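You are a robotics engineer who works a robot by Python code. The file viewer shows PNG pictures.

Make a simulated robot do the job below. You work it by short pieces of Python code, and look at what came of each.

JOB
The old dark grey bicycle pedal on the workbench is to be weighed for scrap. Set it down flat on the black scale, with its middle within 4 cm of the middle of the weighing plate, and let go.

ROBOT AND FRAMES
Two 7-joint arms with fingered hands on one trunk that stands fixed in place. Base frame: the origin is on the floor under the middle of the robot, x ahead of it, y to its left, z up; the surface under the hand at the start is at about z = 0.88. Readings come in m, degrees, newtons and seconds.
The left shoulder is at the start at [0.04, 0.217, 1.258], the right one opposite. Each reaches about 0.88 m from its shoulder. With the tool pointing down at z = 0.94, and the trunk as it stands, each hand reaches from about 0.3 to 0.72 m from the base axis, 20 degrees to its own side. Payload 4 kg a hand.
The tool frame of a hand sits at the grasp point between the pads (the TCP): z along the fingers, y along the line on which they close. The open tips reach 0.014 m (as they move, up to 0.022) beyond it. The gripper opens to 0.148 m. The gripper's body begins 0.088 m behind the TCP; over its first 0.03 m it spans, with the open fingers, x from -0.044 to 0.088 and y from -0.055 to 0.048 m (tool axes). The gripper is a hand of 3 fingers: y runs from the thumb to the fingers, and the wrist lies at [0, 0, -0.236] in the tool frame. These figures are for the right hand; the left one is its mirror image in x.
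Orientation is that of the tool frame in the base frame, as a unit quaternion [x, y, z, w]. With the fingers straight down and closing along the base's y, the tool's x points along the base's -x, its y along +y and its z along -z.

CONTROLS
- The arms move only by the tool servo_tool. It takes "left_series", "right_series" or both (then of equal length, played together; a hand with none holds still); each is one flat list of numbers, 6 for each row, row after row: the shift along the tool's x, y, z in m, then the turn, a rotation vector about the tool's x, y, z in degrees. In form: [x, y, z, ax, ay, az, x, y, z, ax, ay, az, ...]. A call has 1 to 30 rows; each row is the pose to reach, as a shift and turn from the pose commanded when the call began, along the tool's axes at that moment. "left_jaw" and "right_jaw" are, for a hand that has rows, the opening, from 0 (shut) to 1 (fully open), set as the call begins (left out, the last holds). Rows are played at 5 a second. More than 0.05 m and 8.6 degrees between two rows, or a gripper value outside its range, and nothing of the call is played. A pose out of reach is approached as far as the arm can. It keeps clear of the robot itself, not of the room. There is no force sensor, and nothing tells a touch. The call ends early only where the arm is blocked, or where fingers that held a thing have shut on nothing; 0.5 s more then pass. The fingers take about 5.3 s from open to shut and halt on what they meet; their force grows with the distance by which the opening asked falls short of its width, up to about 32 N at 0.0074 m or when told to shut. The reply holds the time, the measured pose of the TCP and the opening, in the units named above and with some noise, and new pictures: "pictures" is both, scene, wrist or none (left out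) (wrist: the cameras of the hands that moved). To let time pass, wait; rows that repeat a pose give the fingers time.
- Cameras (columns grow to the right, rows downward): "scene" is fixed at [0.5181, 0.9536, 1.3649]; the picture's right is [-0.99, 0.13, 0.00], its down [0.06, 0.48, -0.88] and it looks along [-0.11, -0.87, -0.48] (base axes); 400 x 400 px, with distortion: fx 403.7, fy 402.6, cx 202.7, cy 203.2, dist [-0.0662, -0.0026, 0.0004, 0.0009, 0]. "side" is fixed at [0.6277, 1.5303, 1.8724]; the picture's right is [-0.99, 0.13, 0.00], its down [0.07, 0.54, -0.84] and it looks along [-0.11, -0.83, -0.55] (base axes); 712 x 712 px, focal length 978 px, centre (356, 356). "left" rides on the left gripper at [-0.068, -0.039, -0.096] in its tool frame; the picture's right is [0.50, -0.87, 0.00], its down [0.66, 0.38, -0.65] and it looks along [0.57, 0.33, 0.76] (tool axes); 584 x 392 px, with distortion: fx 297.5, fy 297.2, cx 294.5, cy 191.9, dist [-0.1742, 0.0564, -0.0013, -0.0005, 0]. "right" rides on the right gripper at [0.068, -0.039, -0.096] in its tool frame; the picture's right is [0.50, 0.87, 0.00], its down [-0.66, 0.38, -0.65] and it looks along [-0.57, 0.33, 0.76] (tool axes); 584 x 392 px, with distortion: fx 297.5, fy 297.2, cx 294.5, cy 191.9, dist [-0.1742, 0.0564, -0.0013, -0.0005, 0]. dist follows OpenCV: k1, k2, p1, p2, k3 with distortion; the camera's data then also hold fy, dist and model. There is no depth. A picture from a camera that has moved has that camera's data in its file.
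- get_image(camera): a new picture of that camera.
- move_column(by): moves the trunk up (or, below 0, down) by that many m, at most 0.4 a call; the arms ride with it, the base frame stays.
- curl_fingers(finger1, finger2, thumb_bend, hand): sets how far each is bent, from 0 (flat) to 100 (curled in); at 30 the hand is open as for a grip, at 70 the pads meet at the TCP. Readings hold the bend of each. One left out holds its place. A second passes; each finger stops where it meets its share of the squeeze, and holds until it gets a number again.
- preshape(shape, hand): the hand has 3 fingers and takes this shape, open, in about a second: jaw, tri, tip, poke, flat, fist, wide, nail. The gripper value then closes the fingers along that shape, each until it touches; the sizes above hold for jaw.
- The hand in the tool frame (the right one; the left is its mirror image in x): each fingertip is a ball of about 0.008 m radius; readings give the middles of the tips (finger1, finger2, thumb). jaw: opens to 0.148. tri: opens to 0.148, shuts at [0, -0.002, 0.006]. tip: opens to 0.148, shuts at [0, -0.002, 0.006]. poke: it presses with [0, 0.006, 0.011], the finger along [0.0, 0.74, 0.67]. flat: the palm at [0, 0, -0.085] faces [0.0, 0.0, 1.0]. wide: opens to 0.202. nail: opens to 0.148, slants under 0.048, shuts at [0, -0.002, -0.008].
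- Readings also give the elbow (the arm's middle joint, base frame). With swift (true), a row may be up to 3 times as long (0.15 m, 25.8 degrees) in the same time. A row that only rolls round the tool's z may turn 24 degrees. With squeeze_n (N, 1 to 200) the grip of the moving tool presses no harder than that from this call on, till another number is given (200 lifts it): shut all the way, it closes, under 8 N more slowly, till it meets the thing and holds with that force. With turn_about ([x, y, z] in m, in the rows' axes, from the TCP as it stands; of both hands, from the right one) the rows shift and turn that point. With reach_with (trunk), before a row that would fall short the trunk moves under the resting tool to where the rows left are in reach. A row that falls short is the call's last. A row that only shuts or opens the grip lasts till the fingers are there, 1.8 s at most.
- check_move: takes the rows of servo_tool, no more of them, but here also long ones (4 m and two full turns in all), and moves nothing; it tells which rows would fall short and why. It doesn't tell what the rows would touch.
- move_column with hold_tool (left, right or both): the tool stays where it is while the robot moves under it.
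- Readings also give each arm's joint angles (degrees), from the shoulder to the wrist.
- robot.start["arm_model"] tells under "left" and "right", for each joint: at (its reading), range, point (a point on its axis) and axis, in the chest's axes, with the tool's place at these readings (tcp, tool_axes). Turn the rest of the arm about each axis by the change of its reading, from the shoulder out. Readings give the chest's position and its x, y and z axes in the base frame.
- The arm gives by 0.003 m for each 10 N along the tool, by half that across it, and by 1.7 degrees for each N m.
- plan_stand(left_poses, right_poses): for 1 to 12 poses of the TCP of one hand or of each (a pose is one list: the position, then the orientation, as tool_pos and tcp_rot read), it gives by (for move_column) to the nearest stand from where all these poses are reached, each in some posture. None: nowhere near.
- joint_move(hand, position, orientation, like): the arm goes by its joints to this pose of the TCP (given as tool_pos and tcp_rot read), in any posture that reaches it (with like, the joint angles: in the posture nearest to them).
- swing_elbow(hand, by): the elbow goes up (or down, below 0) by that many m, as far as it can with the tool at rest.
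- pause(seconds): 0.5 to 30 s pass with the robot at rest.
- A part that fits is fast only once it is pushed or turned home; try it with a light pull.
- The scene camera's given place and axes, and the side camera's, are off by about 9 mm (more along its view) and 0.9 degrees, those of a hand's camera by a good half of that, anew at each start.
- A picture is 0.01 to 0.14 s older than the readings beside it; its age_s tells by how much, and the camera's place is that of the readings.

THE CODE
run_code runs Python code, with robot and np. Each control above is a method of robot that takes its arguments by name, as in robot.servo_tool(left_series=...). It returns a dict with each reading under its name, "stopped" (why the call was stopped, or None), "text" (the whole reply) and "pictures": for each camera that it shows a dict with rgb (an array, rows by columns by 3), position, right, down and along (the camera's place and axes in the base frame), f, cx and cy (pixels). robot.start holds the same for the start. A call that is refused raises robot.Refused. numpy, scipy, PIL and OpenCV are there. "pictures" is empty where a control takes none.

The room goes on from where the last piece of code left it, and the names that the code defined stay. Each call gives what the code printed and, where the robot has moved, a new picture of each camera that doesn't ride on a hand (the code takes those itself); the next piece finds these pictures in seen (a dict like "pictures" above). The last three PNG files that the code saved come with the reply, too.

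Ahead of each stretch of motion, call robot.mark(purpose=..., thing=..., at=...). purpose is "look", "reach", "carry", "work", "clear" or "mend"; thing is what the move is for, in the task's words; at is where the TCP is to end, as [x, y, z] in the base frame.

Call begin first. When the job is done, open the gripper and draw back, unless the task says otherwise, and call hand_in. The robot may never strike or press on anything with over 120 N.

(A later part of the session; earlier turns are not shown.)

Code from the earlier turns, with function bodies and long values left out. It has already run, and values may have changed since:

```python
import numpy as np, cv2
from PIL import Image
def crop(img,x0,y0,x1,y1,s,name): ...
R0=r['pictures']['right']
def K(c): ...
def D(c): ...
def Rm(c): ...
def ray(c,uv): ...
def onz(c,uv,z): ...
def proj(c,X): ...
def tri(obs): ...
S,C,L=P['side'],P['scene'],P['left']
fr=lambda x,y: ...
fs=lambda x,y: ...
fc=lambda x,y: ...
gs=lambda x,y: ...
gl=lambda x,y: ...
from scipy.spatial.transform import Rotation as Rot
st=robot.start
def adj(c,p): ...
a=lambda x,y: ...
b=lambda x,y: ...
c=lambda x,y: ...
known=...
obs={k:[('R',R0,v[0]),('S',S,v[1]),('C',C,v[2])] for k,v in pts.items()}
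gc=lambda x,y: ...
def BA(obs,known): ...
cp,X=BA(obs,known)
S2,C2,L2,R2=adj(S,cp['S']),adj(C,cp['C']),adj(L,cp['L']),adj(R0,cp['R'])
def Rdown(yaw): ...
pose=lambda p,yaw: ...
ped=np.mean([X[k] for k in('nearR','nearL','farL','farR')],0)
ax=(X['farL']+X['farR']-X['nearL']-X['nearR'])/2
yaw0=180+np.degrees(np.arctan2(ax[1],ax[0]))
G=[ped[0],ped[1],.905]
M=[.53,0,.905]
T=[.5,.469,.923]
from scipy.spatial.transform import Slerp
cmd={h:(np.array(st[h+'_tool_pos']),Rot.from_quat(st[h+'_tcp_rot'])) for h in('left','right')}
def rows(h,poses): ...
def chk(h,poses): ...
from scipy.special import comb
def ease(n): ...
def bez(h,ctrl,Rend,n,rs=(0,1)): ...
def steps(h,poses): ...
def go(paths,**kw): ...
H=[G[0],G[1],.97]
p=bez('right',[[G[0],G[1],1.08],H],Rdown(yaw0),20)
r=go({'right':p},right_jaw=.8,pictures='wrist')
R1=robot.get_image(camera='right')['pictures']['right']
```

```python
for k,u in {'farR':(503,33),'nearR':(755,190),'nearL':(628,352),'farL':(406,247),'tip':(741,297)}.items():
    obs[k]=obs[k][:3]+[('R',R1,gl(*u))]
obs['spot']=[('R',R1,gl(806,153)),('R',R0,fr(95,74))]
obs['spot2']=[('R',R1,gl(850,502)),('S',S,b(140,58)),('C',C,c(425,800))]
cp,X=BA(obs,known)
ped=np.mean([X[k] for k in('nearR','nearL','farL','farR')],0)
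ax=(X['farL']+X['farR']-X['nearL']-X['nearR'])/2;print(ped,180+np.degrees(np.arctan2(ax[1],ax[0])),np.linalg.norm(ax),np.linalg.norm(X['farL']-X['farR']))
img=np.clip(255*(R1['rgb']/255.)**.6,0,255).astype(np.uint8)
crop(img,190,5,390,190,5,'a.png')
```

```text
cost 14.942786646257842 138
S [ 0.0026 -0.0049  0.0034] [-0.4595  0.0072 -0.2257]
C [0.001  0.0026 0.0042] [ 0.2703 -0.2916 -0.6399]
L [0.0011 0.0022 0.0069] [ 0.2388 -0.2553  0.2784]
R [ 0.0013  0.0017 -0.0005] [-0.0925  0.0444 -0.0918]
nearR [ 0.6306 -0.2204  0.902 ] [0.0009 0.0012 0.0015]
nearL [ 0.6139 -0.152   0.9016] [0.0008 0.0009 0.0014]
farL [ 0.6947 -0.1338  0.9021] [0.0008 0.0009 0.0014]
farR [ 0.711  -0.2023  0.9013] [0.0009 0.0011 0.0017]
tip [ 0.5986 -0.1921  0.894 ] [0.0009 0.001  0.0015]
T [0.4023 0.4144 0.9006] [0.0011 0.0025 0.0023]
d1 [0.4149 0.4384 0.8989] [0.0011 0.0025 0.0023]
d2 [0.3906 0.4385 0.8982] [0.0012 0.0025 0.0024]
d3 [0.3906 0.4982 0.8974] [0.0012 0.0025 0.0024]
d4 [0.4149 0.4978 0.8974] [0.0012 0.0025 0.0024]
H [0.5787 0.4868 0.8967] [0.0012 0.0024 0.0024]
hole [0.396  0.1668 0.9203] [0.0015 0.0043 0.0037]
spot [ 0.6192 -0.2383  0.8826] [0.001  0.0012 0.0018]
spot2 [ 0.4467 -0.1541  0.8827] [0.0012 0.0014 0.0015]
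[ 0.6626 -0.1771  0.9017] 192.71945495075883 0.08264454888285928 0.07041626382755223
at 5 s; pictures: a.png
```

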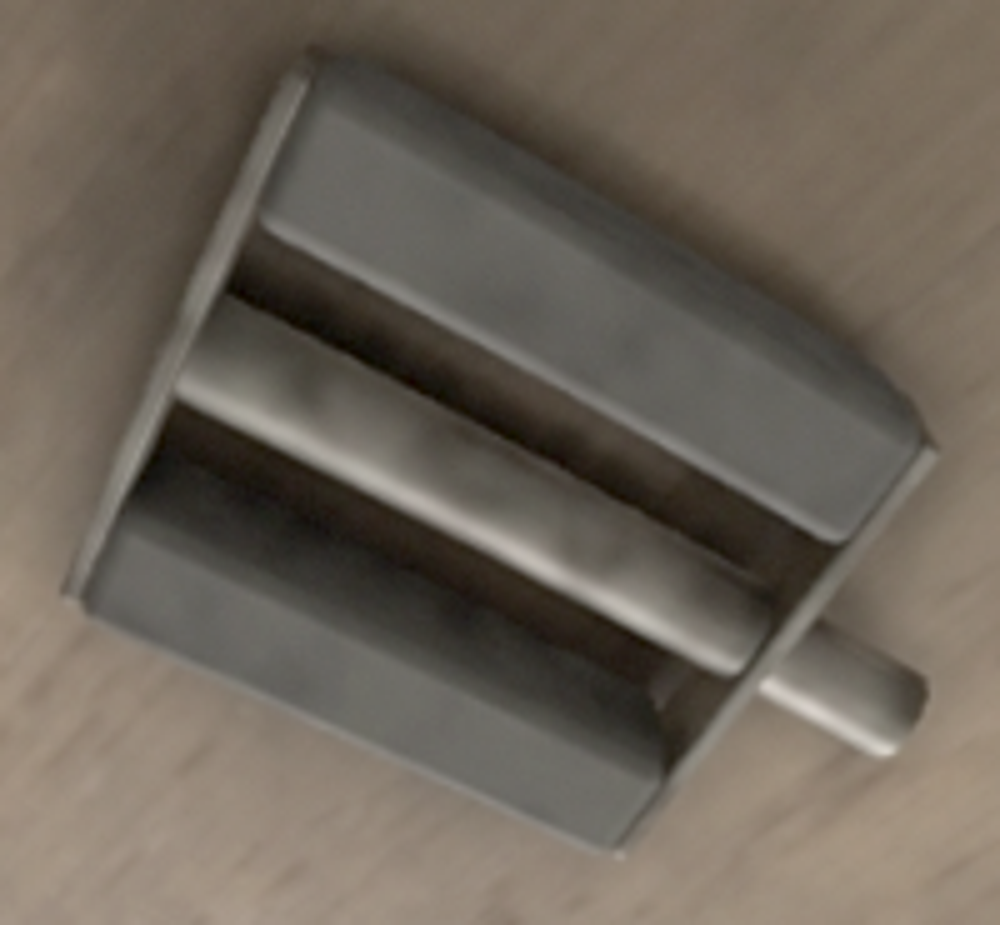

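```python
def sync(r,h): cmd[h]=(np.array(r[h+'_tool_pos']),Rot.from_quat(r[h+'_tcp_rot']))
def go(paths,**kw):
    for h,p in paths.items(): kw[h+'_series']=rows(h,p)
    r=robot.servo_tool(**kw)
    for h,p in paths.items():
        cmd[h]=(np.array(p[-1][0],float),p[-1][1])
        if r['stopped']: sync(r,h)
    other=[h for h in('left','right') if h not in paths]
    print(r['stopped'],'\n'.join(l for l in r['text'].split('\n') if not any(l.startswith(o) for o in other)));return r
sync(r,'right')
yaw0=193.0
G=[.6622,-.1772,.8995]
p=bez('right',[[G[0],G[1],.935],G],Rdown(yaw0),8,rs=(0,.5));print(steps('right',p),chk('right',p))
r=go({'right':p},right_jaw=.7)
R3=robot.get_image(camera='right')['pictures']['right']
Image.fromarray(R3['rgb']).resize((1168,784),Image.BICUBIC).save('a.png')
```

```text
(np.float64(0.013680357317843846), np.float64(0.2465474402044979)) every row is in reach
right fingertips at the last pose, as now bent (base frame): [[0.644, -0.241, 0.893], [0.618, -0.128, 0.893], [0.729, -0.162, 0.894]]
None time: 7.2
right_tool_pos: [0.6643, -0.1755, 0.899]
right_tcp_rot: [0.783, -0.622, 0.001, 0.001]
right_gripper_width: 0.1004
right_shape: jaw
right_bend: [42.0, 42.0, 43.0]
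right_fingertips: [[0.0503, 0.0294, 0.0056], [-0.0514, 0.0293, 0.0064], [0.0, -0.06, 0.0057]]
right_joint angles: [81.1, 11.8, -97.4, 35.9, -115.3, 92.2, -16.2]
right_elbow: [0.3994, -0.2622, 1.1993]
right joints allow a turn about the tool's z of: [190.0, -150.0]
trunk travel left (down, up): [-0.428, 0.078]
chest position: [0.0066, 0.0009, 1.2577]
chest axes: [[1.0, 0.0, -0.005], [0.0, 1.0, -0.0011], [0.005, 0.0011, 1.0]]
at 7 s; pictures: scene, side, a.png
```

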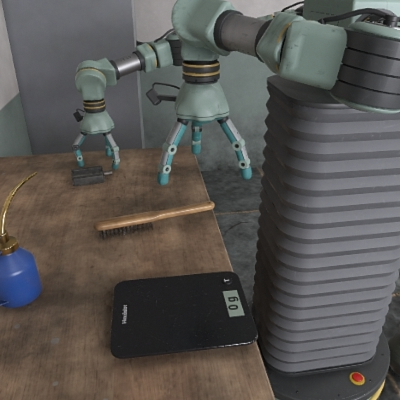

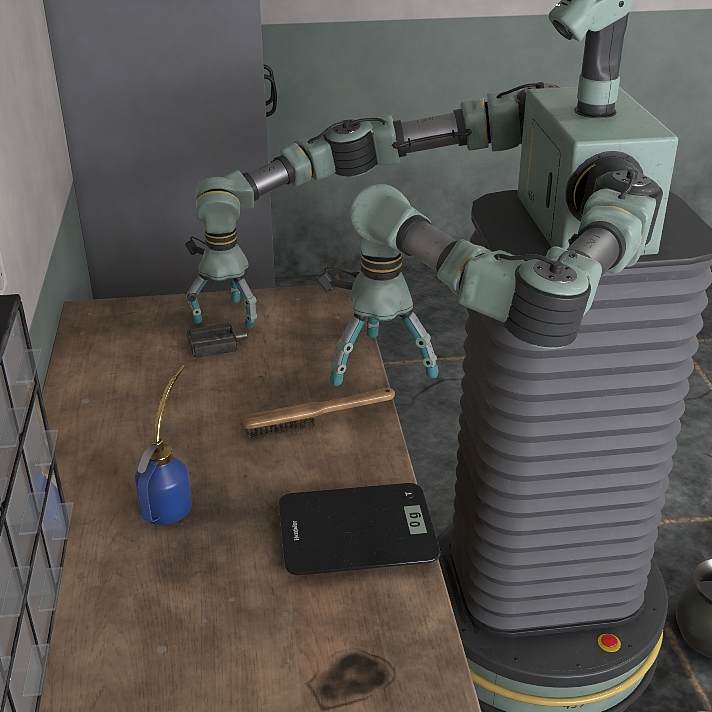

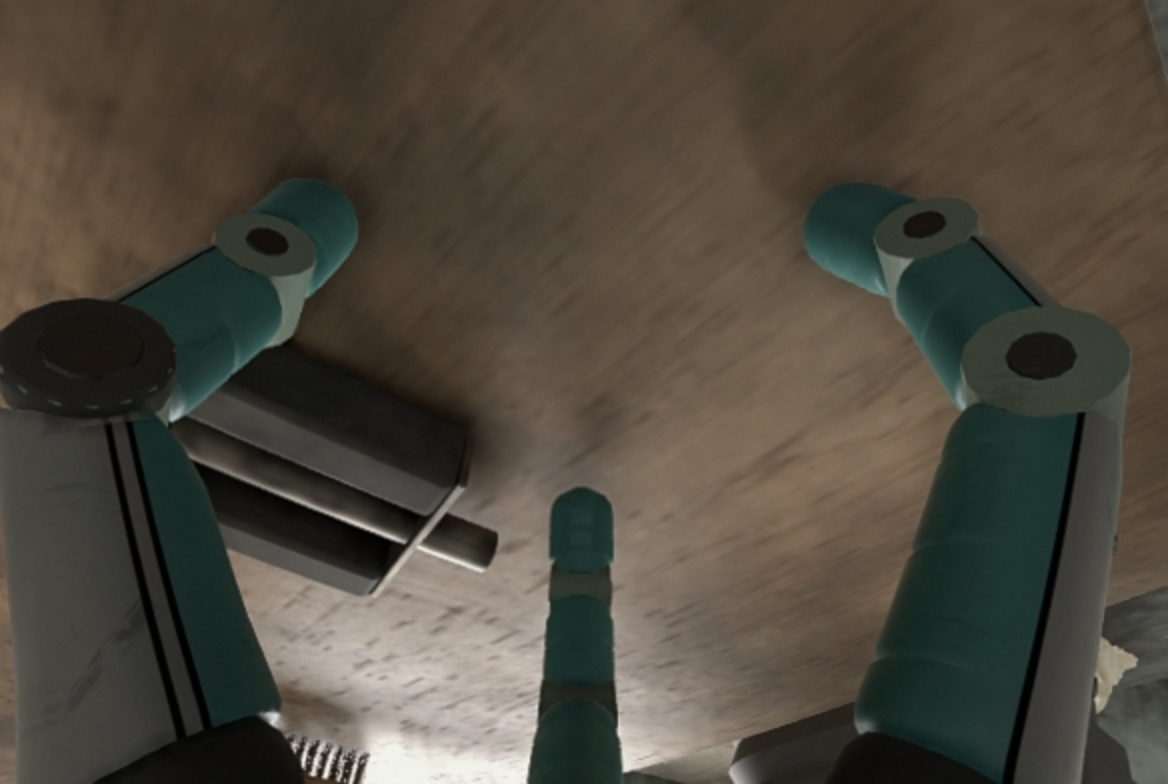

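```python
S2,C2=adj(S,cp['S']),adj(C,cp['C']);R3a=adj(R3,cp['R'])
nR=onz(R3a,gl(465,486),.9017);nL=onz(R3a,gl(373,597),.9017);tp=onz(R3a,gl(490,552),.894)
print(nR,nL,tp,np.linalg.norm(nR-nL))
print([onz(R3a,gl(*u),.903) for u in[(228,549),(365,596)]])
S3=robot.get_image(camera='side')['pictures']['side'];C3=robot.get_image(camera='scene')['pictures']['scene']
crop(S3['rgb'],175,295,265,365,10,'a.png')
crop(C3['rgb'],60,145,125,195,14,'b.png')
R4=robot.get_image(camera='right')['pictures']['right']
img=np.clip(255*(R4['rgb']/255.)**.6,0,255).astype(np.uint8)
crop(img,70,150,320,320,4,'c.png')
```

```text
[ 0.6599 -0.1278  0.9017] [ 0.6494 -0.0594  0.9017] [ 0.6316 -0.0982  0.894 ] 0.06926884403862302
[array([ 0.6957, -0.0525,  0.903 ]), array([ 0.6525, -0.0603,  0.903 ])]
at 7 s; pictures: a.png, b.png, c.png
```

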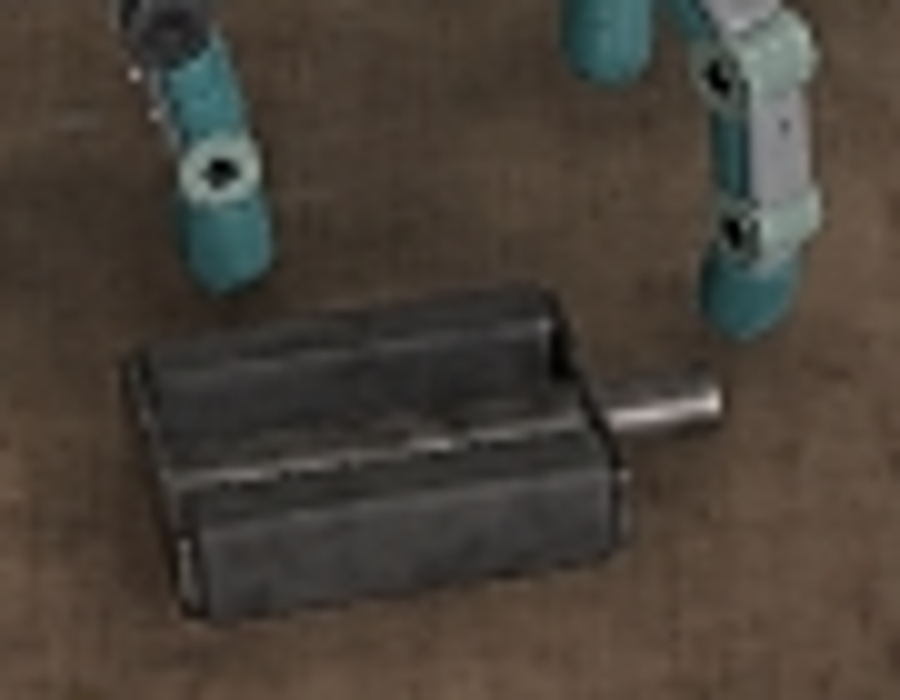

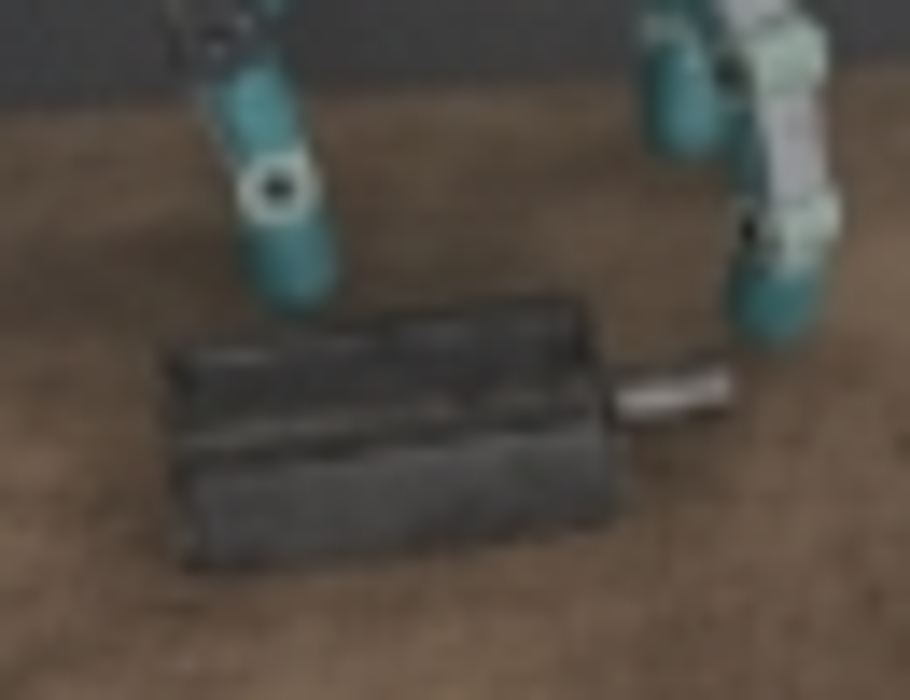

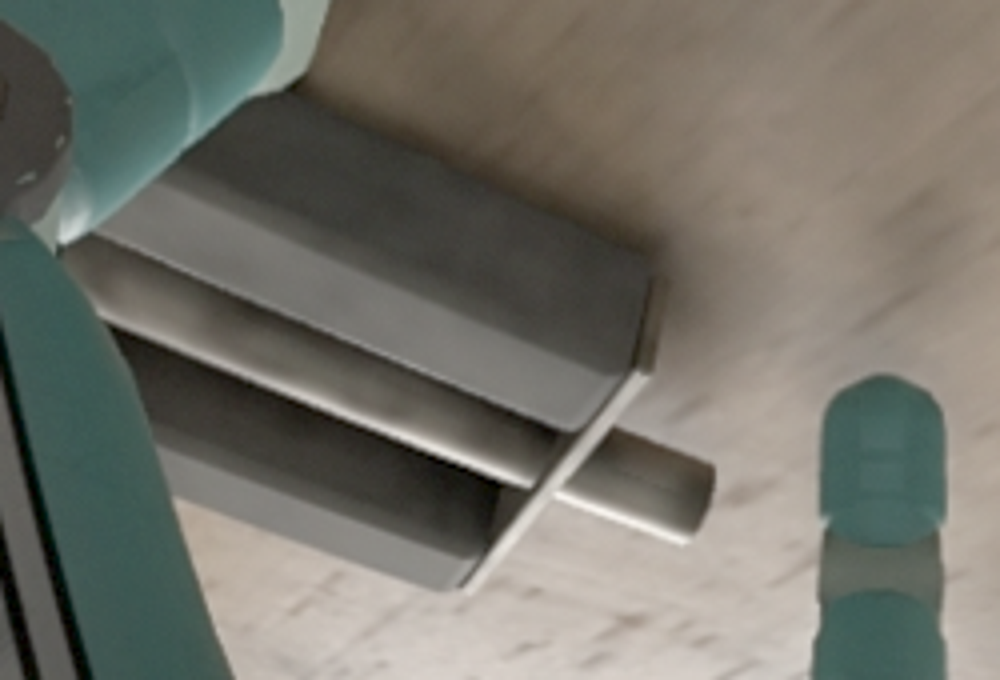

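```python
hs=lambda x,y:(175+x/10-.5,295+y/10-.5)
print([onz(S2,hs(*u),.9017) for u in[(545,288),(628,468),(185,535),(125,352)]])
ang=9.3;u=np.array([np.cos(np.radians(ang)),np.sin(np.radians(ang)),0]);v=np.array([-u[1],u[0],0])
pc=(nR+nL)/2+.0413*u;print(pc)
sync(r,'right')
def Rt(yaw,tilt): return Rot.from_rotvec(-v*np.radians(tilt))*Rdown(yaw)   # fingers lean outward
print(Rt(189,8).apply([0,0,1]))
for yaw,sh,tl in[(189.3,0,0),(189.3,.005,0),(189.3,.005,3),(189.3,.005,5),(189.3,.005,7),(189.3,.005,9),(129.3,.023,0),(129.3,.033,0),(129.3,.04,0)]:
    g=pc-sh*u;g[2]=.9
    print(yaw,sh,tl,chk('right',[(cmd['right'][0]+[0,0,.05],cmd['right'][1]),(g+[0,0,.05],Rt(yaw,tl)),(g,Rt(yaw,tl))]))
am=robot.start['arm_model']['right']
def fk(am,q):
    pts_=np.array(am['point']+[am['tcp']]);axs=np.array(am['axis']);TA=np.array(am['tool_axes'])
    for i in range(7):
        Rr=Rot.from_rotvec(axs[i]/np.linalg.norm(axs[i])*np.radians(q[i]-am['at'][i]))
        pts_[i+1:]=pts_[i]+Rr.apply(pts_[i+1:]-pts_[i]);TA=Rr.apply(TA)
        if i<6: axs[i+1:]=Rr.apply(axs[i+1:])
    return pts_,axs,TA
q=list(r['right_joint angles'])
for e in(36,30,25,20,15,10,2):
    q[3]=e;pp,_,_=fk(am,q);print(e,np.linalg.norm(pp[5]-pp[1]))
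```

```text
[array([ 0.6606, -0.1256,  0.9017]), array([ 0.6465, -0.0569,  0.9017]), array([ 0.7291, -0.0443,  0.9017]), array([ 0.7412, -0.1124,  0.9017])]
[ 0.6954 -0.0869  0.9017]
[ 0.1373  0.0225 -0.9903]
189.3 0 0 right hand would fall short: row 2, 3 (row 2: the arm is stretched; short by 0.043 m and 2.0 degrees; no clear posture reaches the last pose from here; it does with the tool turned by [5.0, -30.0, 0.0] degrees about the base axes; with reach_with the robot looks for a place from which the rows are in reach)
right fingertips at the last pose, as now bent (base frame): [[0.674, -0.143, 0.895], [0.658, -0.043, 0.895], [0.754, -0.079, 0.895]]
189.3 0.005 0 right hand would fall short: row 2, 3 (row 2: the arm is stretched; short by 0.035 m and 1.0 degrees; no clear posture reaches the last pose from here; it does with the tool turned by [5.0, -30.0, 0.0] degrees about the base axes; with reach_with the robot looks for a place from which the rows are in reach)
right fingertips at the last pose, as now bent (base frame): [[0.669, -0.144, 0.895], [0.653, -0.044, 0.895], [0.749, -0.08, 0.895]]
189.3 0.005 3 right hand would fall short: row 2, 3 (row 2: the arm is stretched; short by 0.011 m and 1.0 degrees; the last pose is in reach with the trunk moved by -0.1 m; with reach_with the robot looks for a place from which the rows are in reach)
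right fingertips at the last pose, as now bent (base frame): [[0.67, -0.144, 0.893], [0.653, -0.043, 0.894], [0.749, -0.08, 0.899]]
189.3 0.005 5 right hand would fall short: row 3 (row 3: the arm is stretched; short by 0.01 m and 0.0 degrees; the last pose is in reach with the trunk moved by -0.05 m; with reach_with the robot looks for a place from which the rows are in reach)
right fingertips at the last pose, as now bent (base frame): [[0.67, -0.144, 0.892], [0.654, -0.043, 0.893], [0.749, -0.08, 0.901]]
189.3 0.005 7 every row is in reach
right fingertips at the last pose, as now bent (base frame): [[0.67, -0.144, 0.891], [0.654, -0.043, 0.892], [0.749, -0.08, 0.903]]
189.3 0.005 9 every row is in reach
right fingertips at the last pose, as now bent (base frame): [[0.671, -0.144, 0.89], [0.654, -0.043, 0.891], [0.749, -0.08, 0.905]]
129.3 0.023 0 right hand would fall short: row 3 (row 3: the arm is stretched; short by 0.02 m and 0.0 degrees; the last pose is in reach with the trunk moved by -0.05 m; with reach_with the robot looks for a place from which the rows are in reach)
right fingertips at the last pose, as now bent (base frame): [[0.614, -0.102, 0.895], [0.693, -0.038, 0.895], [0.71, -0.139, 0.895]]
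129.3 0.033 0 every row is in reach
right fingertips at the last pose, as now bent (base frame): [[0.604, -0.104, 0.895], [0.683, -0.039, 0.895], [0.7, -0.14, 0.895]]
129.3 0.04 0 every row is in reach
right fingertips at the last pose, as now bent (base frame): [[0.597, -0.105, 0.895], [0.676, -0.04, 0.895], [0.693, -0.141, 0.895]]
36 0.6306058441381951
30 0.6369642542309127
25 0.6409555419991161
20 0.6437496011667432
15 0.6453408162617537
10 0.6457259915697676
2 0.6438326863157797
at 7 s; pictures: scene, side
```

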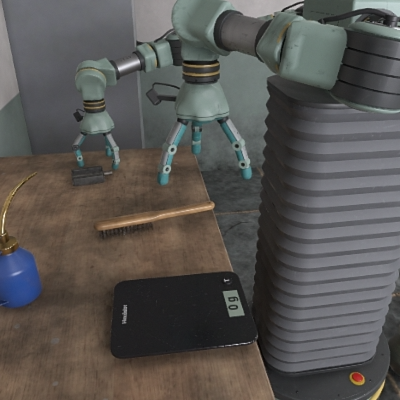

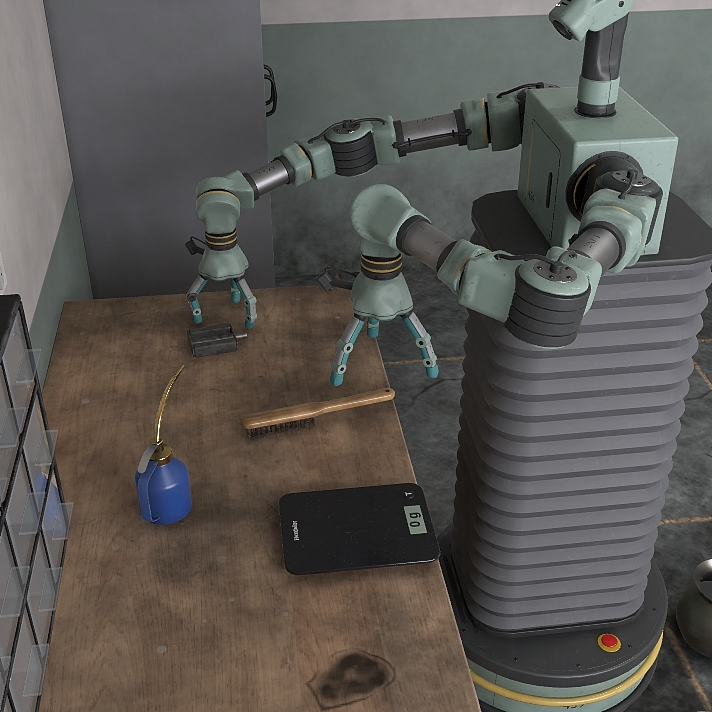

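```python
yaw1=189.3;tl=5.5
g=pc-.005*u
H=np.array([g[0],g[1],.955]);p0=cmd['right'][0]
p=bez('right',[p0+[0,0,.04],p0+[0,0,.065]+.25*np.r_[(H-p0)[:2],0],H],Rt(yaw1,tl),10,rs=(.15,1))
print(steps('right',p),chk('right',p),np.array([a_[0] for a_ in p]))
robot.mark(purpose='mend',thing='bicycle pedal',at=[float(g[0]),float(g[1]),.9005])
r=go({'right':p},right_jaw=.8)
if not r['stopped']:
    r=robot.move_column(by=-.09,hold_tool='both');print(r['stopped'],r['text'])
R5=robot.get_image(camera='right')['pictures']['right']
def corners(pc,ang,z=.9017):
    u=np.array([np.cos(np.radians(ang)),np.sin(np.radians(ang)),0]);v=np.array([-u[1],u[0],0]);c0=np.array([pc[0],pc[1],z])
    return np.array([c0+a_*.0413*u+b_*.0352*v for a_,b_ in[(-1,-1),(-1,1),(1,1),(1,-1)]])
def overlay(c,pts3,name):
    im=np.array(Image.fromarray(c['rgb']).resize((1168,784),Image.BICUBIC))
    for x,y in proj(c,pts3): cv2.circle(im,(int(round(2*x+.5)),int(round(2*y+.5))),3,(255,0,0),-1)
    Image.fromarray(im).save(name)
overlay(adj(R5,cp['R']),corners(pc,ang),'a.png')
```

```text
(np.float64(0.019218518293520035), np.float64(1.214680962814936)) every row is in reach
right fingertips at the last pose, as now bent (base frame): [[0.67, -0.144, 0.947], [0.653, -0.044, 0.947], [0.749, -0.08, 0.956]] [[ 0.6643 -0.1755  0.9019]
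 [ 0.6645 -0.1749  0.91  ]
 [ 0.6652 -0.1725  0.9217]
 [ 0.6669 -0.1667  0.9343]
 [ 0.67   -0.1563  0.9454]
 [ 0.6746 -0.1412  0.9529]
 [ 0.68   -0.123   0.9564]
 [ 0.6852 -0.1054  0.9567]
 [ 0.6891 -0.0925  0.9556]
 [ 0.6905 -0.0877  0.955 ]]
None time: 10.1
right_tool_pos: [0.6905, -0.0896, 0.9557]
right_tcp_rot: [0.761, -0.647, 0.029, -0.039]
right_gripper_width: 0.1167
right_shape: jaw
right_bend: [38.0, 38.0, 39.0]
right_fingertips: [[0.0579, 0.0327, 0.0062], [-0.0576, 0.033, 0.0056], [0.0001, -0.0671, 0.0062]]
right_joint angles: [85.7, 2.1, -96.3, 30.4, -115.8, 92.4, -8.2]
right_elbow: [0.4055, -0.1976, 1.2273]
right joints allow a turn about the tool's z of: [180.0, -160.0]
trunk travel left (down, up): [-0.428, 0.078]
chest position: [0.0066, 0.0014, 1.2577]
chest axes: [[1.0, 0.0, -0.0051], [0.0, 1.0, -0.0015], [0.0051, 0.0015, 1.0]]
None time: 12.2
left_tool_pos: [0.4298, 0.2977, 1.0728]
left_tcp_rot: [0.001, 1.0, -0.001, -0.001]
left_gripper_width: 0.148
left_shape: jaw
left_bend: [30.0, 30.0, 30.0]
left_fingertips: [[-0.0706, 0.0408, 0.0056], [0.0718, 0.0414, 0.0062], [0.0002, -0.0824, 0.0056]]
left_joint angles: [108.9, 56.6, -87.2, 111.3, -120.0, 129.6, -79.8]
left_elbow: [0.2542, 0.5025, 1.2377]
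right_tool_pos: [0.6882, -0.0907, 0.9574]
right_tcp_rot: [0.761, -0.647, 0.029, -0.039]
right_gripper_width: 0.1167
right_shape: jaw
right_bend: [38.0, 38.0, 39.0]
right_fingertips: [[0.0579, 0.0327, 0.0062], [-0.0576, 0.033, 0.0056], [0.0001, -0.0671, 0.0062]]
right_joint angles: [94.4, 3.8, -95.5, 34.3, -117.0, 102.6, -10.8]
right_elbow: [0.4049, -0.2101, 1.1893]
trunk travel left (down, up): [-0.338, 0.168]
chest position: [0.006, 0.0022, 1.1636]
chest axes: [[1.0, 0.0, -0.0051], [0.0, 1.0, -0.0014], [0.0051, 0.0014, 1.0]]
at 12 s; pictures: scene, side, a.png
```

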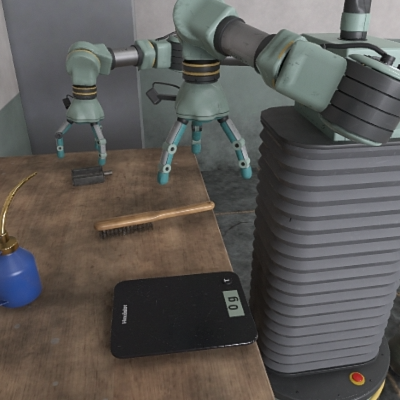

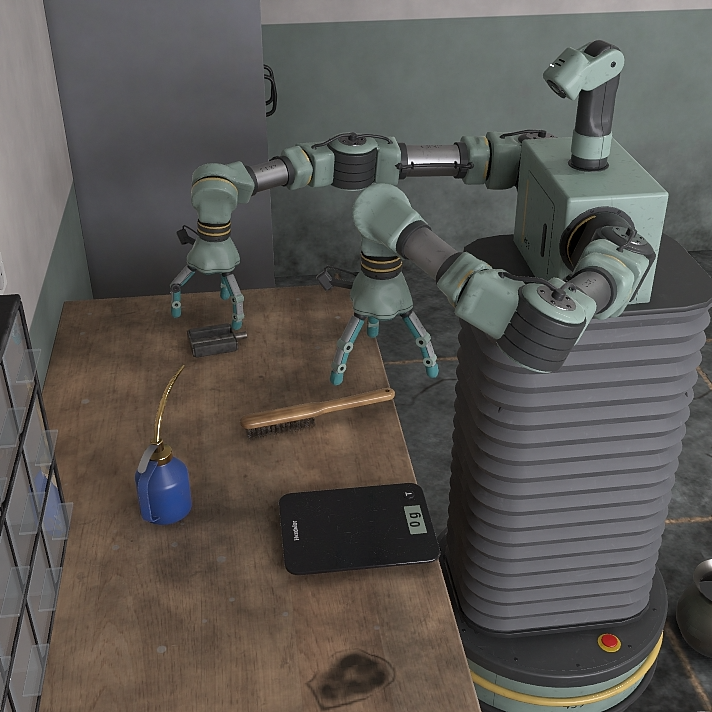

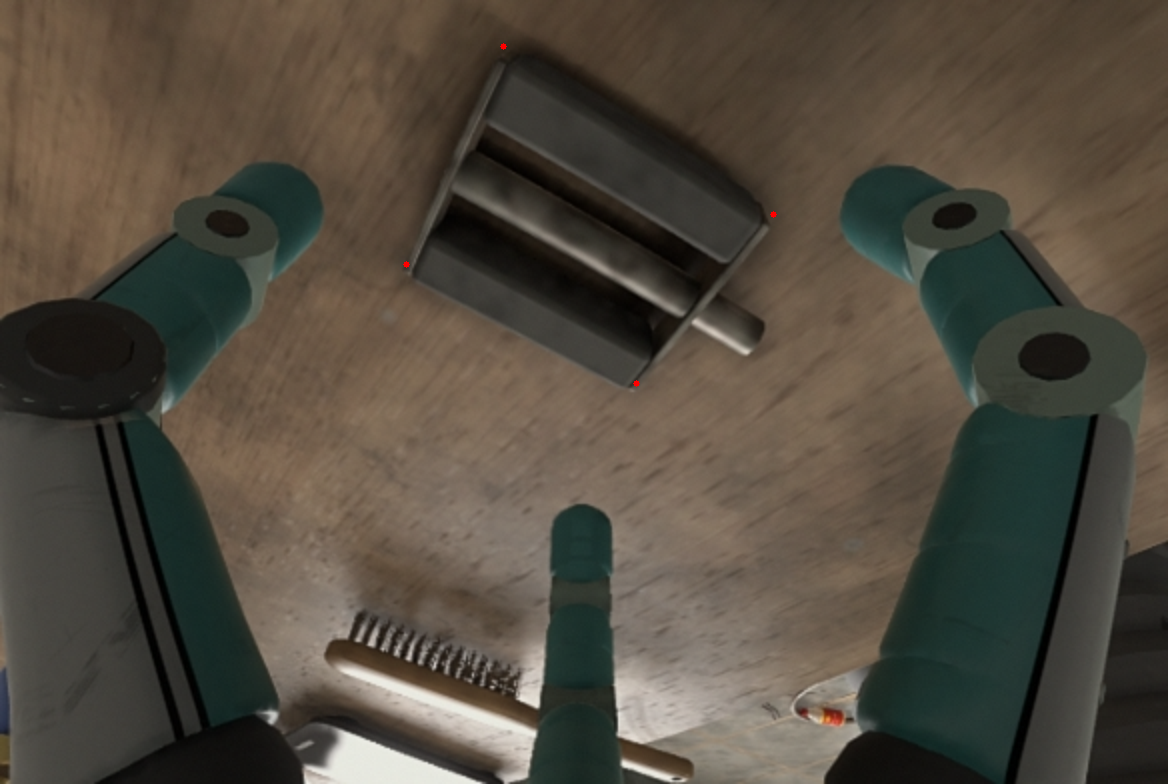

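```python
obs['nR2']=[('R',R3,gl(465,486)),('R',R5,gl(769,224)),('S',S,hs(545,288))]
obs['nL2']=[('R',R3,gl(373,597)),('R',R5,gl(632,390)),('S',S,hs(626,468))]
obs['fL2']=[('R',R5,gl(407,273)),('S',S,hs(183,535))]
obs['fR2']=[('R',R5,gl(500,57)),('S',S,hs(125,352))]
obs['tp2']=[('R',R3,gl(490,552)),('R',R5,gl(755,339)),('S',S,hs(720,402))]
cp,X=BA(obs,known)
pc=np.mean([X[k] for k in('nR2','nL2','fL2','fR2')],0)
ax=(X['fL2']+X['fR2']-X['nL2']-X['nR2'])/2;print(pc,np.degrees(np.arctan2(ax[1],ax[0])),np.linalg.norm(ax),np.linalg.norm(X['fL2']-X['fR2']))
print(robot.check_move(right_series=[0]*6)['text'])
Rr=Rot.from_quat(r['right_tcp_rot']);print(np.array(r['right_tool_pos'])+Rr.apply(np.array(r['right_fingertips'])))
print(cmd['right'][0]+cmd['right'][1].apply(np.array(r['right_fingertips'])))
```

```text
cost 19.491345185203052 164
S [ 0.0023 -0.0051  0.0023] [-0.4481 -0.0056 -0.193 ]
C [0.001  0.0024 0.0035] [ 0.2915 -0.2938 -0.6168]
L [0.0011 0.0023 0.0069] [ 0.2445 -0.2587  0.2856]
R [ 0.0022  0.0011 -0.002 ] [-0.1175  0.1189  0.2895]
nearR [ 0.631  -0.2218  0.9011] [0.0008 0.0008 0.0014]
nearL [ 0.6138 -0.1529  0.9008] [0.0007 0.0008 0.0013]
farL [ 0.6951 -0.1341  0.9015] [0.0007 0.0009 0.0014]
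farR [ 0.7118 -0.2031  0.9006] [0.0007 0.0009 0.0016]
tip [ 0.5987 -0.1934  0.8931] [0.0008 0.0008 0.0014]
T [0.4022 0.4145 0.9004] [0.0011 0.0025 0.0023]
d1 [0.4147 0.4386 0.8987] [0.0011 0.0025 0.0023]
d2 [0.3904 0.4386 0.898 ] [0.0011 0.0025 0.0024]
d3 [0.3904 0.4984 0.8972] [0.0012 0.0025 0.0024]
d4 [0.4147 0.498  0.8973] [0.0011 0.0024 0.0024]
H [0.5787 0.4871 0.8965] [0.0012 0.0024 0.0024]
hole [0.3958 0.1668 0.9201] [0.0015 0.0043 0.0036]
spot [ 0.6197 -0.2399  0.8817] [0.0009 0.0009 0.0018]
spot2 [ 0.4464 -0.1559  0.8817] [0.0012 0.001  0.0014]
nR2 [ 0.6591 -0.127   0.9004] [0.0008 0.0009 0.0013]
nL2 [ 0.6476 -0.0565  0.9005] [0.0008 0.0011 0.0012]
fL2 [ 0.7294 -0.0437  0.9017] [0.0007 0.0011 0.0016]
fR2 [ 0.742  -0.1132  0.9009] [0.0008 0.001  0.0018]
tp2 [ 0.6284 -0.0953  0.8914] [0.0008 0.001  0.0013]
[ 0.6945 -0.0851  0.9009] 9.204974601484606 0.08338322960714137 0.07071805588698629
every row is in reach
right fingertips at the last pose, as now bent (base frame): [[0.667, -0.152, 0.947], [0.649, -0.038, 0.947], [0.756, -0.079, 0.957]]
[[ 0.666  -0.1529  0.9477]
 [ 0.647  -0.039   0.949 ]
 [ 0.7547 -0.0799  0.9577]]
[[ 0.6683 -0.15    0.9457]
 [ 0.6493 -0.0361  0.9463]
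 [ 0.757  -0.0769  0.9553]]
at 12 s; pictures: scene, side
```

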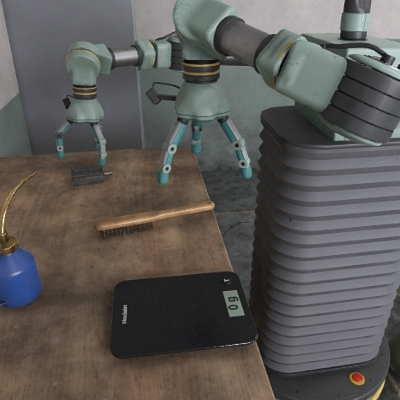

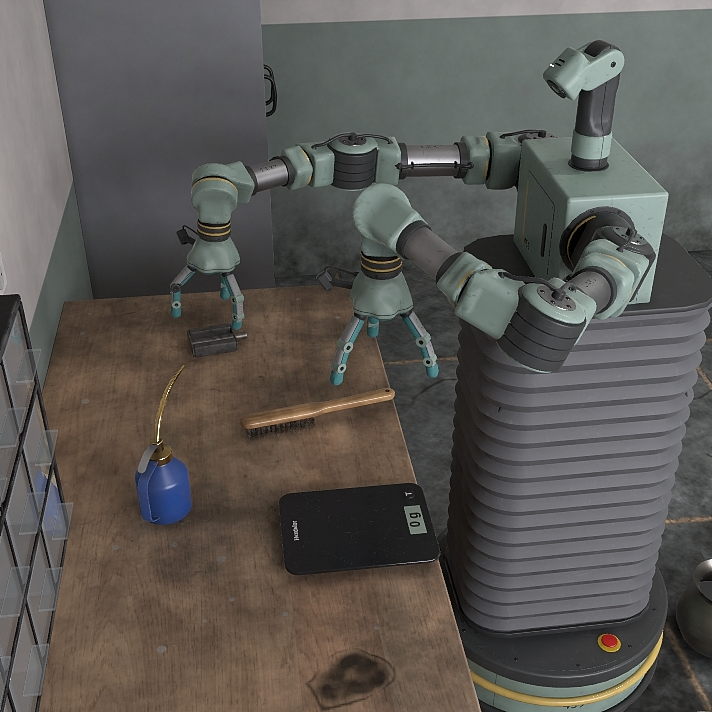

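```python
cmd['right']=(np.array([.6893,-.0900,.9565]),cmd['right'][1])
g=pc-.005*u;G=np.array([g[0],g[1],.8995])
robot.mark(purpose='reach',thing='bicycle pedal',at=[float(x) for x in G])
p=bez('right',[[G[0],G[1],.93],G],Rt(yaw1,tl),6);print(chk('right',p))
r=go({'right':p},right_jaw=.75)
R6=robot.get_image(camera='right')['pictures']['right']
overlay(adj(R6,cp['R']),corners(pc,ang,.901),'a.png')
```

```text
every row is in reach
right fingertips at the last pose, as now bent (base frame): [[0.668, -0.148, 0.89], [0.649, -0.033, 0.891], [0.757, -0.075, 0.9]]
None time: 14.1
right_tool_pos: [0.6909, -0.0859, 0.8999]
right_tcp_rot: [0.761, -0.647, 0.029, -0.039]
right_gripper_width: 0.1077
right_shape: jaw
right_bend: [40.0, 40.0, 41.0]
right_fingertips: [[0.0547, 0.0322, 0.0057], [-0.0551, 0.0318, 0.0062], [0.0, -0.0639, 0.0068]]
right_joint angles: [88.9, 2.5, -95.2, 32.2, -117.3, 96.7, -8.8]
right_elbow: [0.4047, -0.2019, 1.1548]
right joints allow a turn about the tool's z of: [190.0, -160.0]
trunk travel left (down, up): [-0.338, 0.168]
chest position: [0.0059, 0.0023, 1.1637]
chest axes: [[1.0, 0.0, -0.005], [0.0, 1.0, -0.0015], [0.005, 0.0015, 1.0]]
at 14 s; pictures: scene, side, a.png
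```

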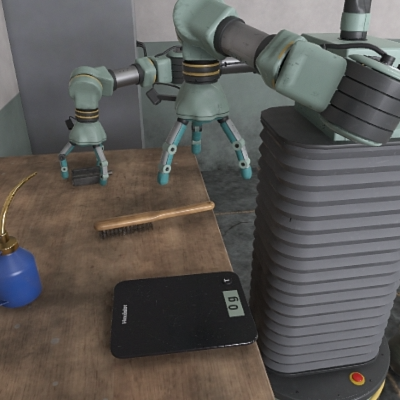

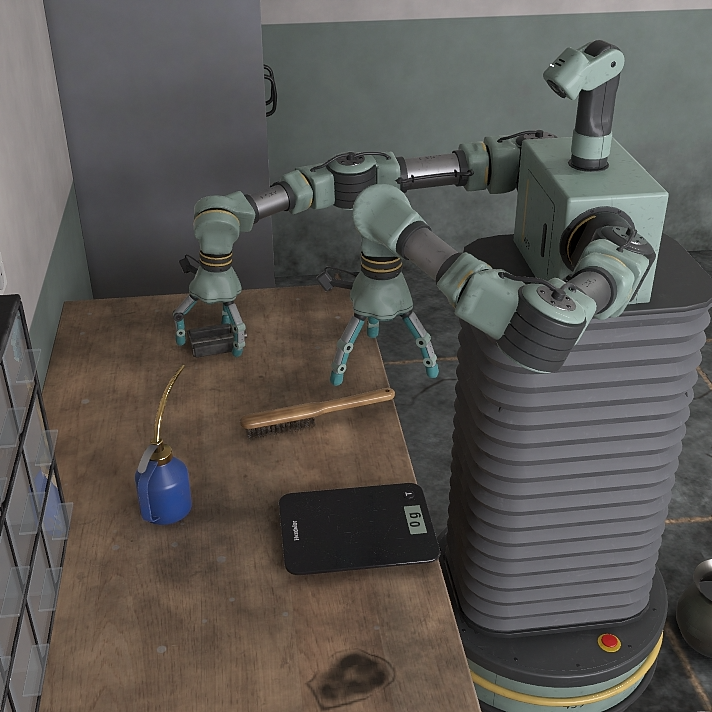

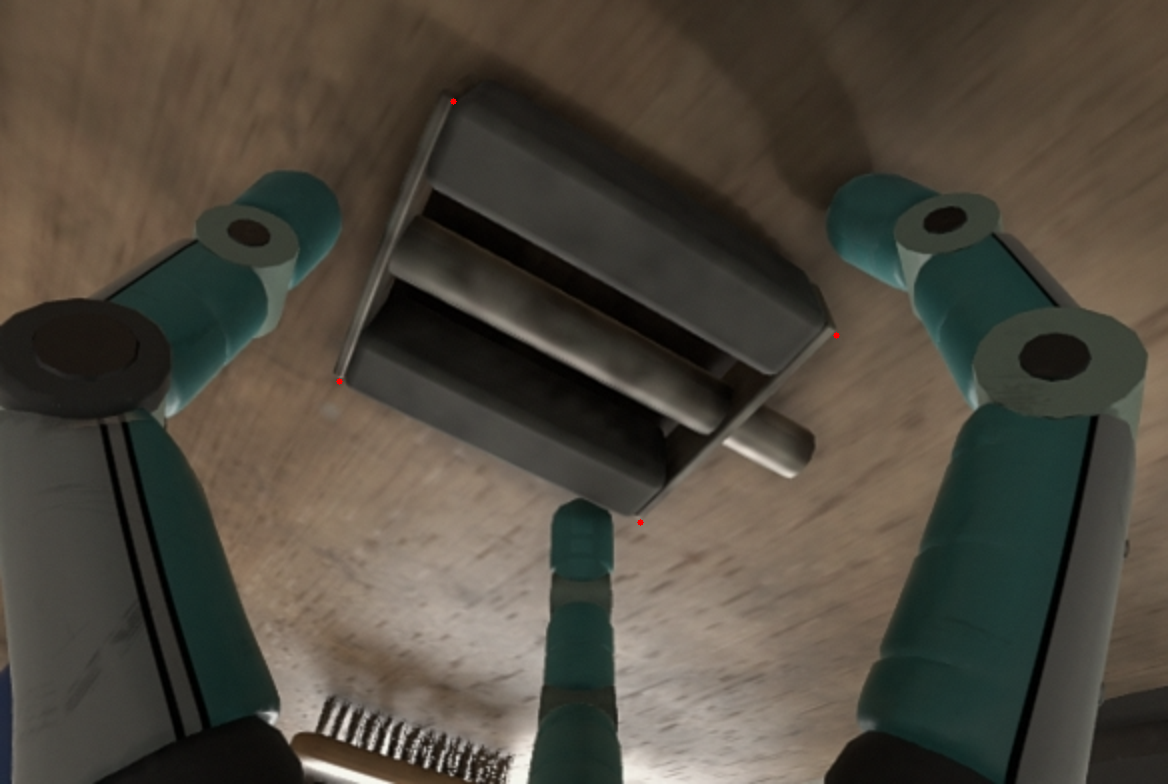

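```python
r=go({'right':[cmd['right']]},right_jaw=0)
R7=robot.get_image(camera='right')['pictures']['right']
overlay(adj(R7,cp['R']),corners(pc,ang,.901),'a.png')
S3=robot.get_image(camera='side')['pictures']['side'];C3=robot.get_image(camera='scene')['pictures']['scene']
crop(S3['rgb'],170,295,260,365,10,'b.png')
crop(C3['rgb'],55,145,120,195,14,'c.png')
```

```text
None time: 16.0
right_tool_pos: [0.6913, -0.0856, 0.8994]
right_tcp_rot: [0.76, -0.648, 0.03, -0.039]
right_gripper_width: 0.0814
right_shape: jaw
right_bend: [49.0, 49.0, 46.0]
right_fingertips: [[0.0418, 0.0231, 0.0055], [-0.0416, 0.0236, 0.0049], [0.0007, -0.0508, 0.0049]]
right_joint angles: [88.8, 2.7, -95.1, 32.4, -117.3, 96.5, -8.5]
right_elbow: [0.407, -0.2038, 1.1528]
right joints allow a turn about the tool's z of: [190.0, -160.0]
trunk travel left (down, up): [-0.338, 0.168]
chest position: [0.0062, 0.0022, 1.1637]
chest axes: [[1.0, 0.0, -0.0053], [0.0, 1.0, -0.0014], [0.0053, 0.0014, 1.0]]
at 16 s; pictures: scene, side, a.png, b.png, c.png
```

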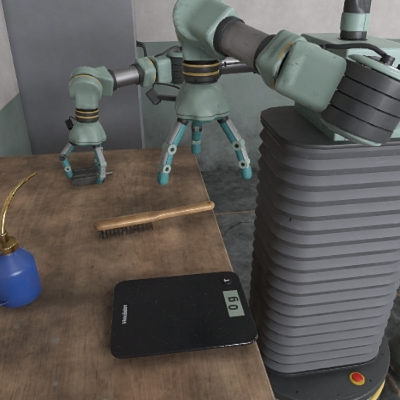

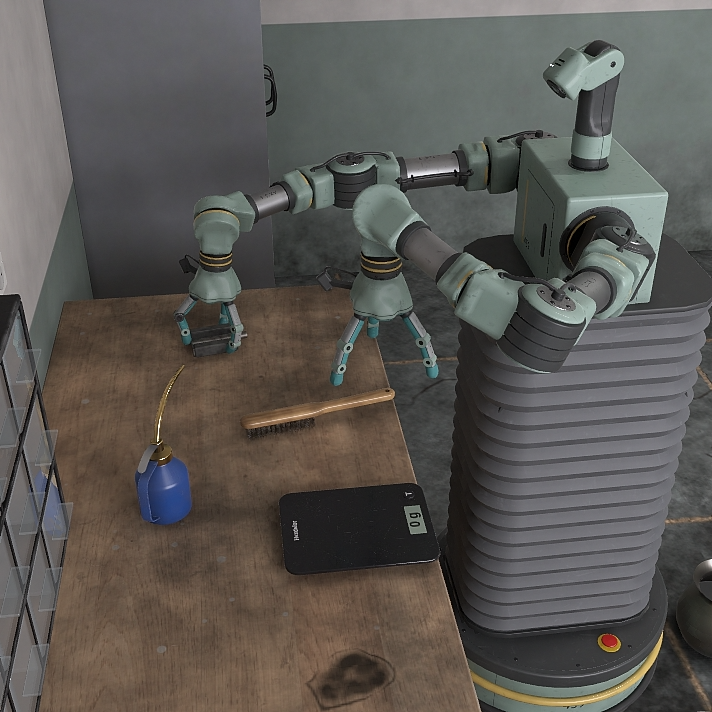

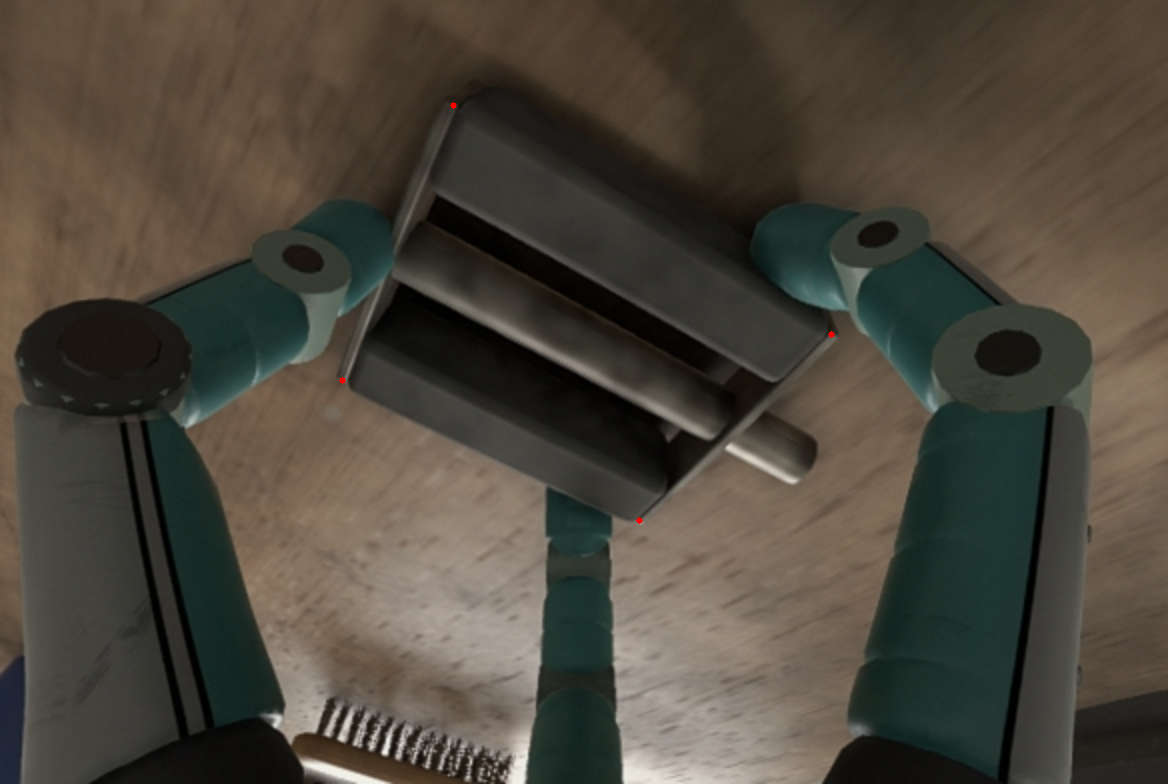

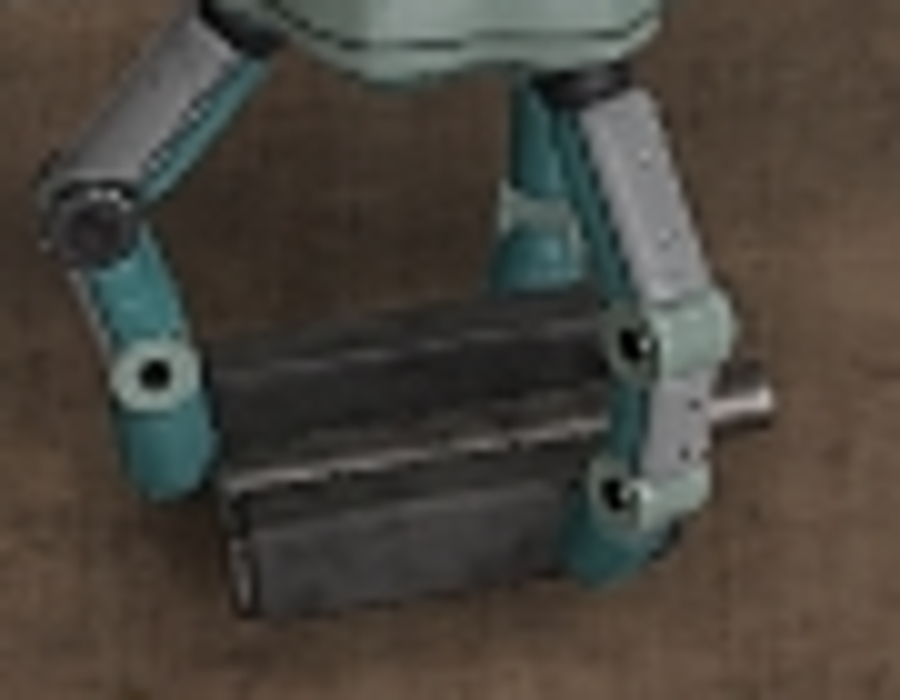

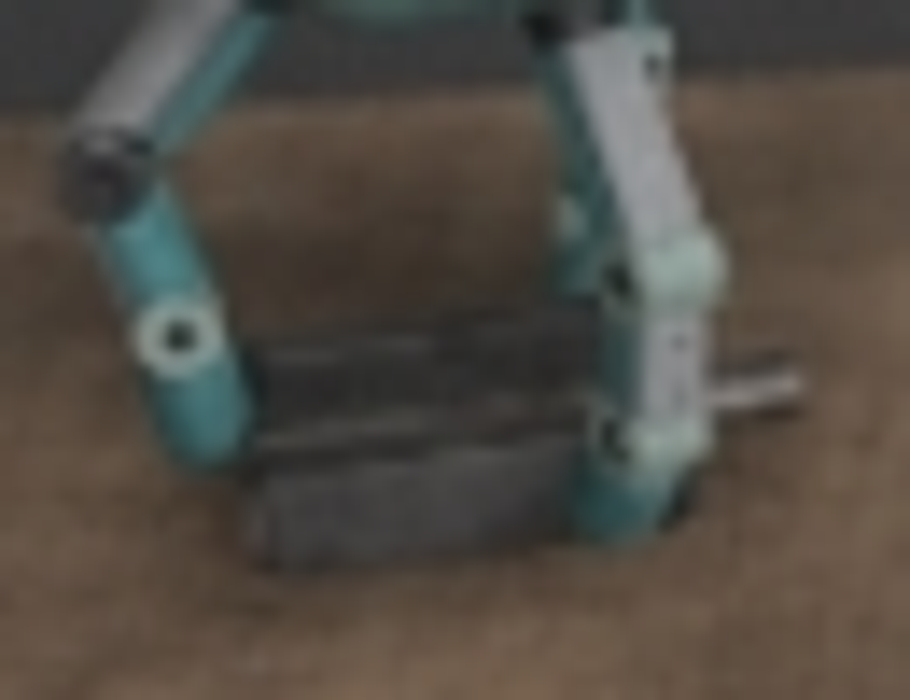

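```python
p0=cmd['right'][0];M=np.array([.54,.005,.9005])
robot.mark(purpose='carry',thing='bicycle pedal',at=[float(x) for x in M])
p=bez('right',[p0+[-.003,0,.055],M+[0,0,.055],M],cmd['right'][1],16);print(steps('right',p),chk('right',p))
r=go({'right':p})
R8=robot.get_image(camera='right')['pictures']['right']
pm=pc+np.array(r['right_tool_pos'])-np.array([0.6913,-0.0856,0.8994])
overlay(adj(R8,cp['R']),corners(pm,ang,.901),'a.png');print(pm)
```

```text
(np.float64(0.02520351253328836), np.float64(0.0)) every row is in reach
right fingertips at the last pose, as now bent (base frame): [[0.526, -0.039, 0.893], [0.512, 0.043, 0.893], [0.592, 0.014, 0.901]]
None time: 20.3
right_tool_pos: [0.5418, 0.0065, 0.9002]
right_tcp_rot: [0.761, -0.647, 0.03, -0.039]
right_gripper_width: 0.0812
right_shape: jaw
right_bend: [48.0, 49.0, 47.0]
right_fingertips: [[0.0423, 0.0255, 0.005], [-0.0419, 0.0243, 0.0051], [0.0002, -0.0503, 0.0046]]
right_joint angles: [89.7, 11.0, -94.5, 84.1, -125.4, 99.2, 33.9]
right_elbow: [0.404, -0.256, 1.1597]
right joints allow a turn about the tool's z of: [160.0, -210.0]
trunk travel left (down, up): [-0.338, 0.168]
chest position: [0.0058, 0.0023, 1.1637]
chest axes: [[1.0, 0.0, -0.0049], [0.0, 1.0, -0.0015], [0.0049, 0.0015, 1.0]]
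[0.545  0.007  0.9017]
at 20 s; pictures: scene, side, a.png
```

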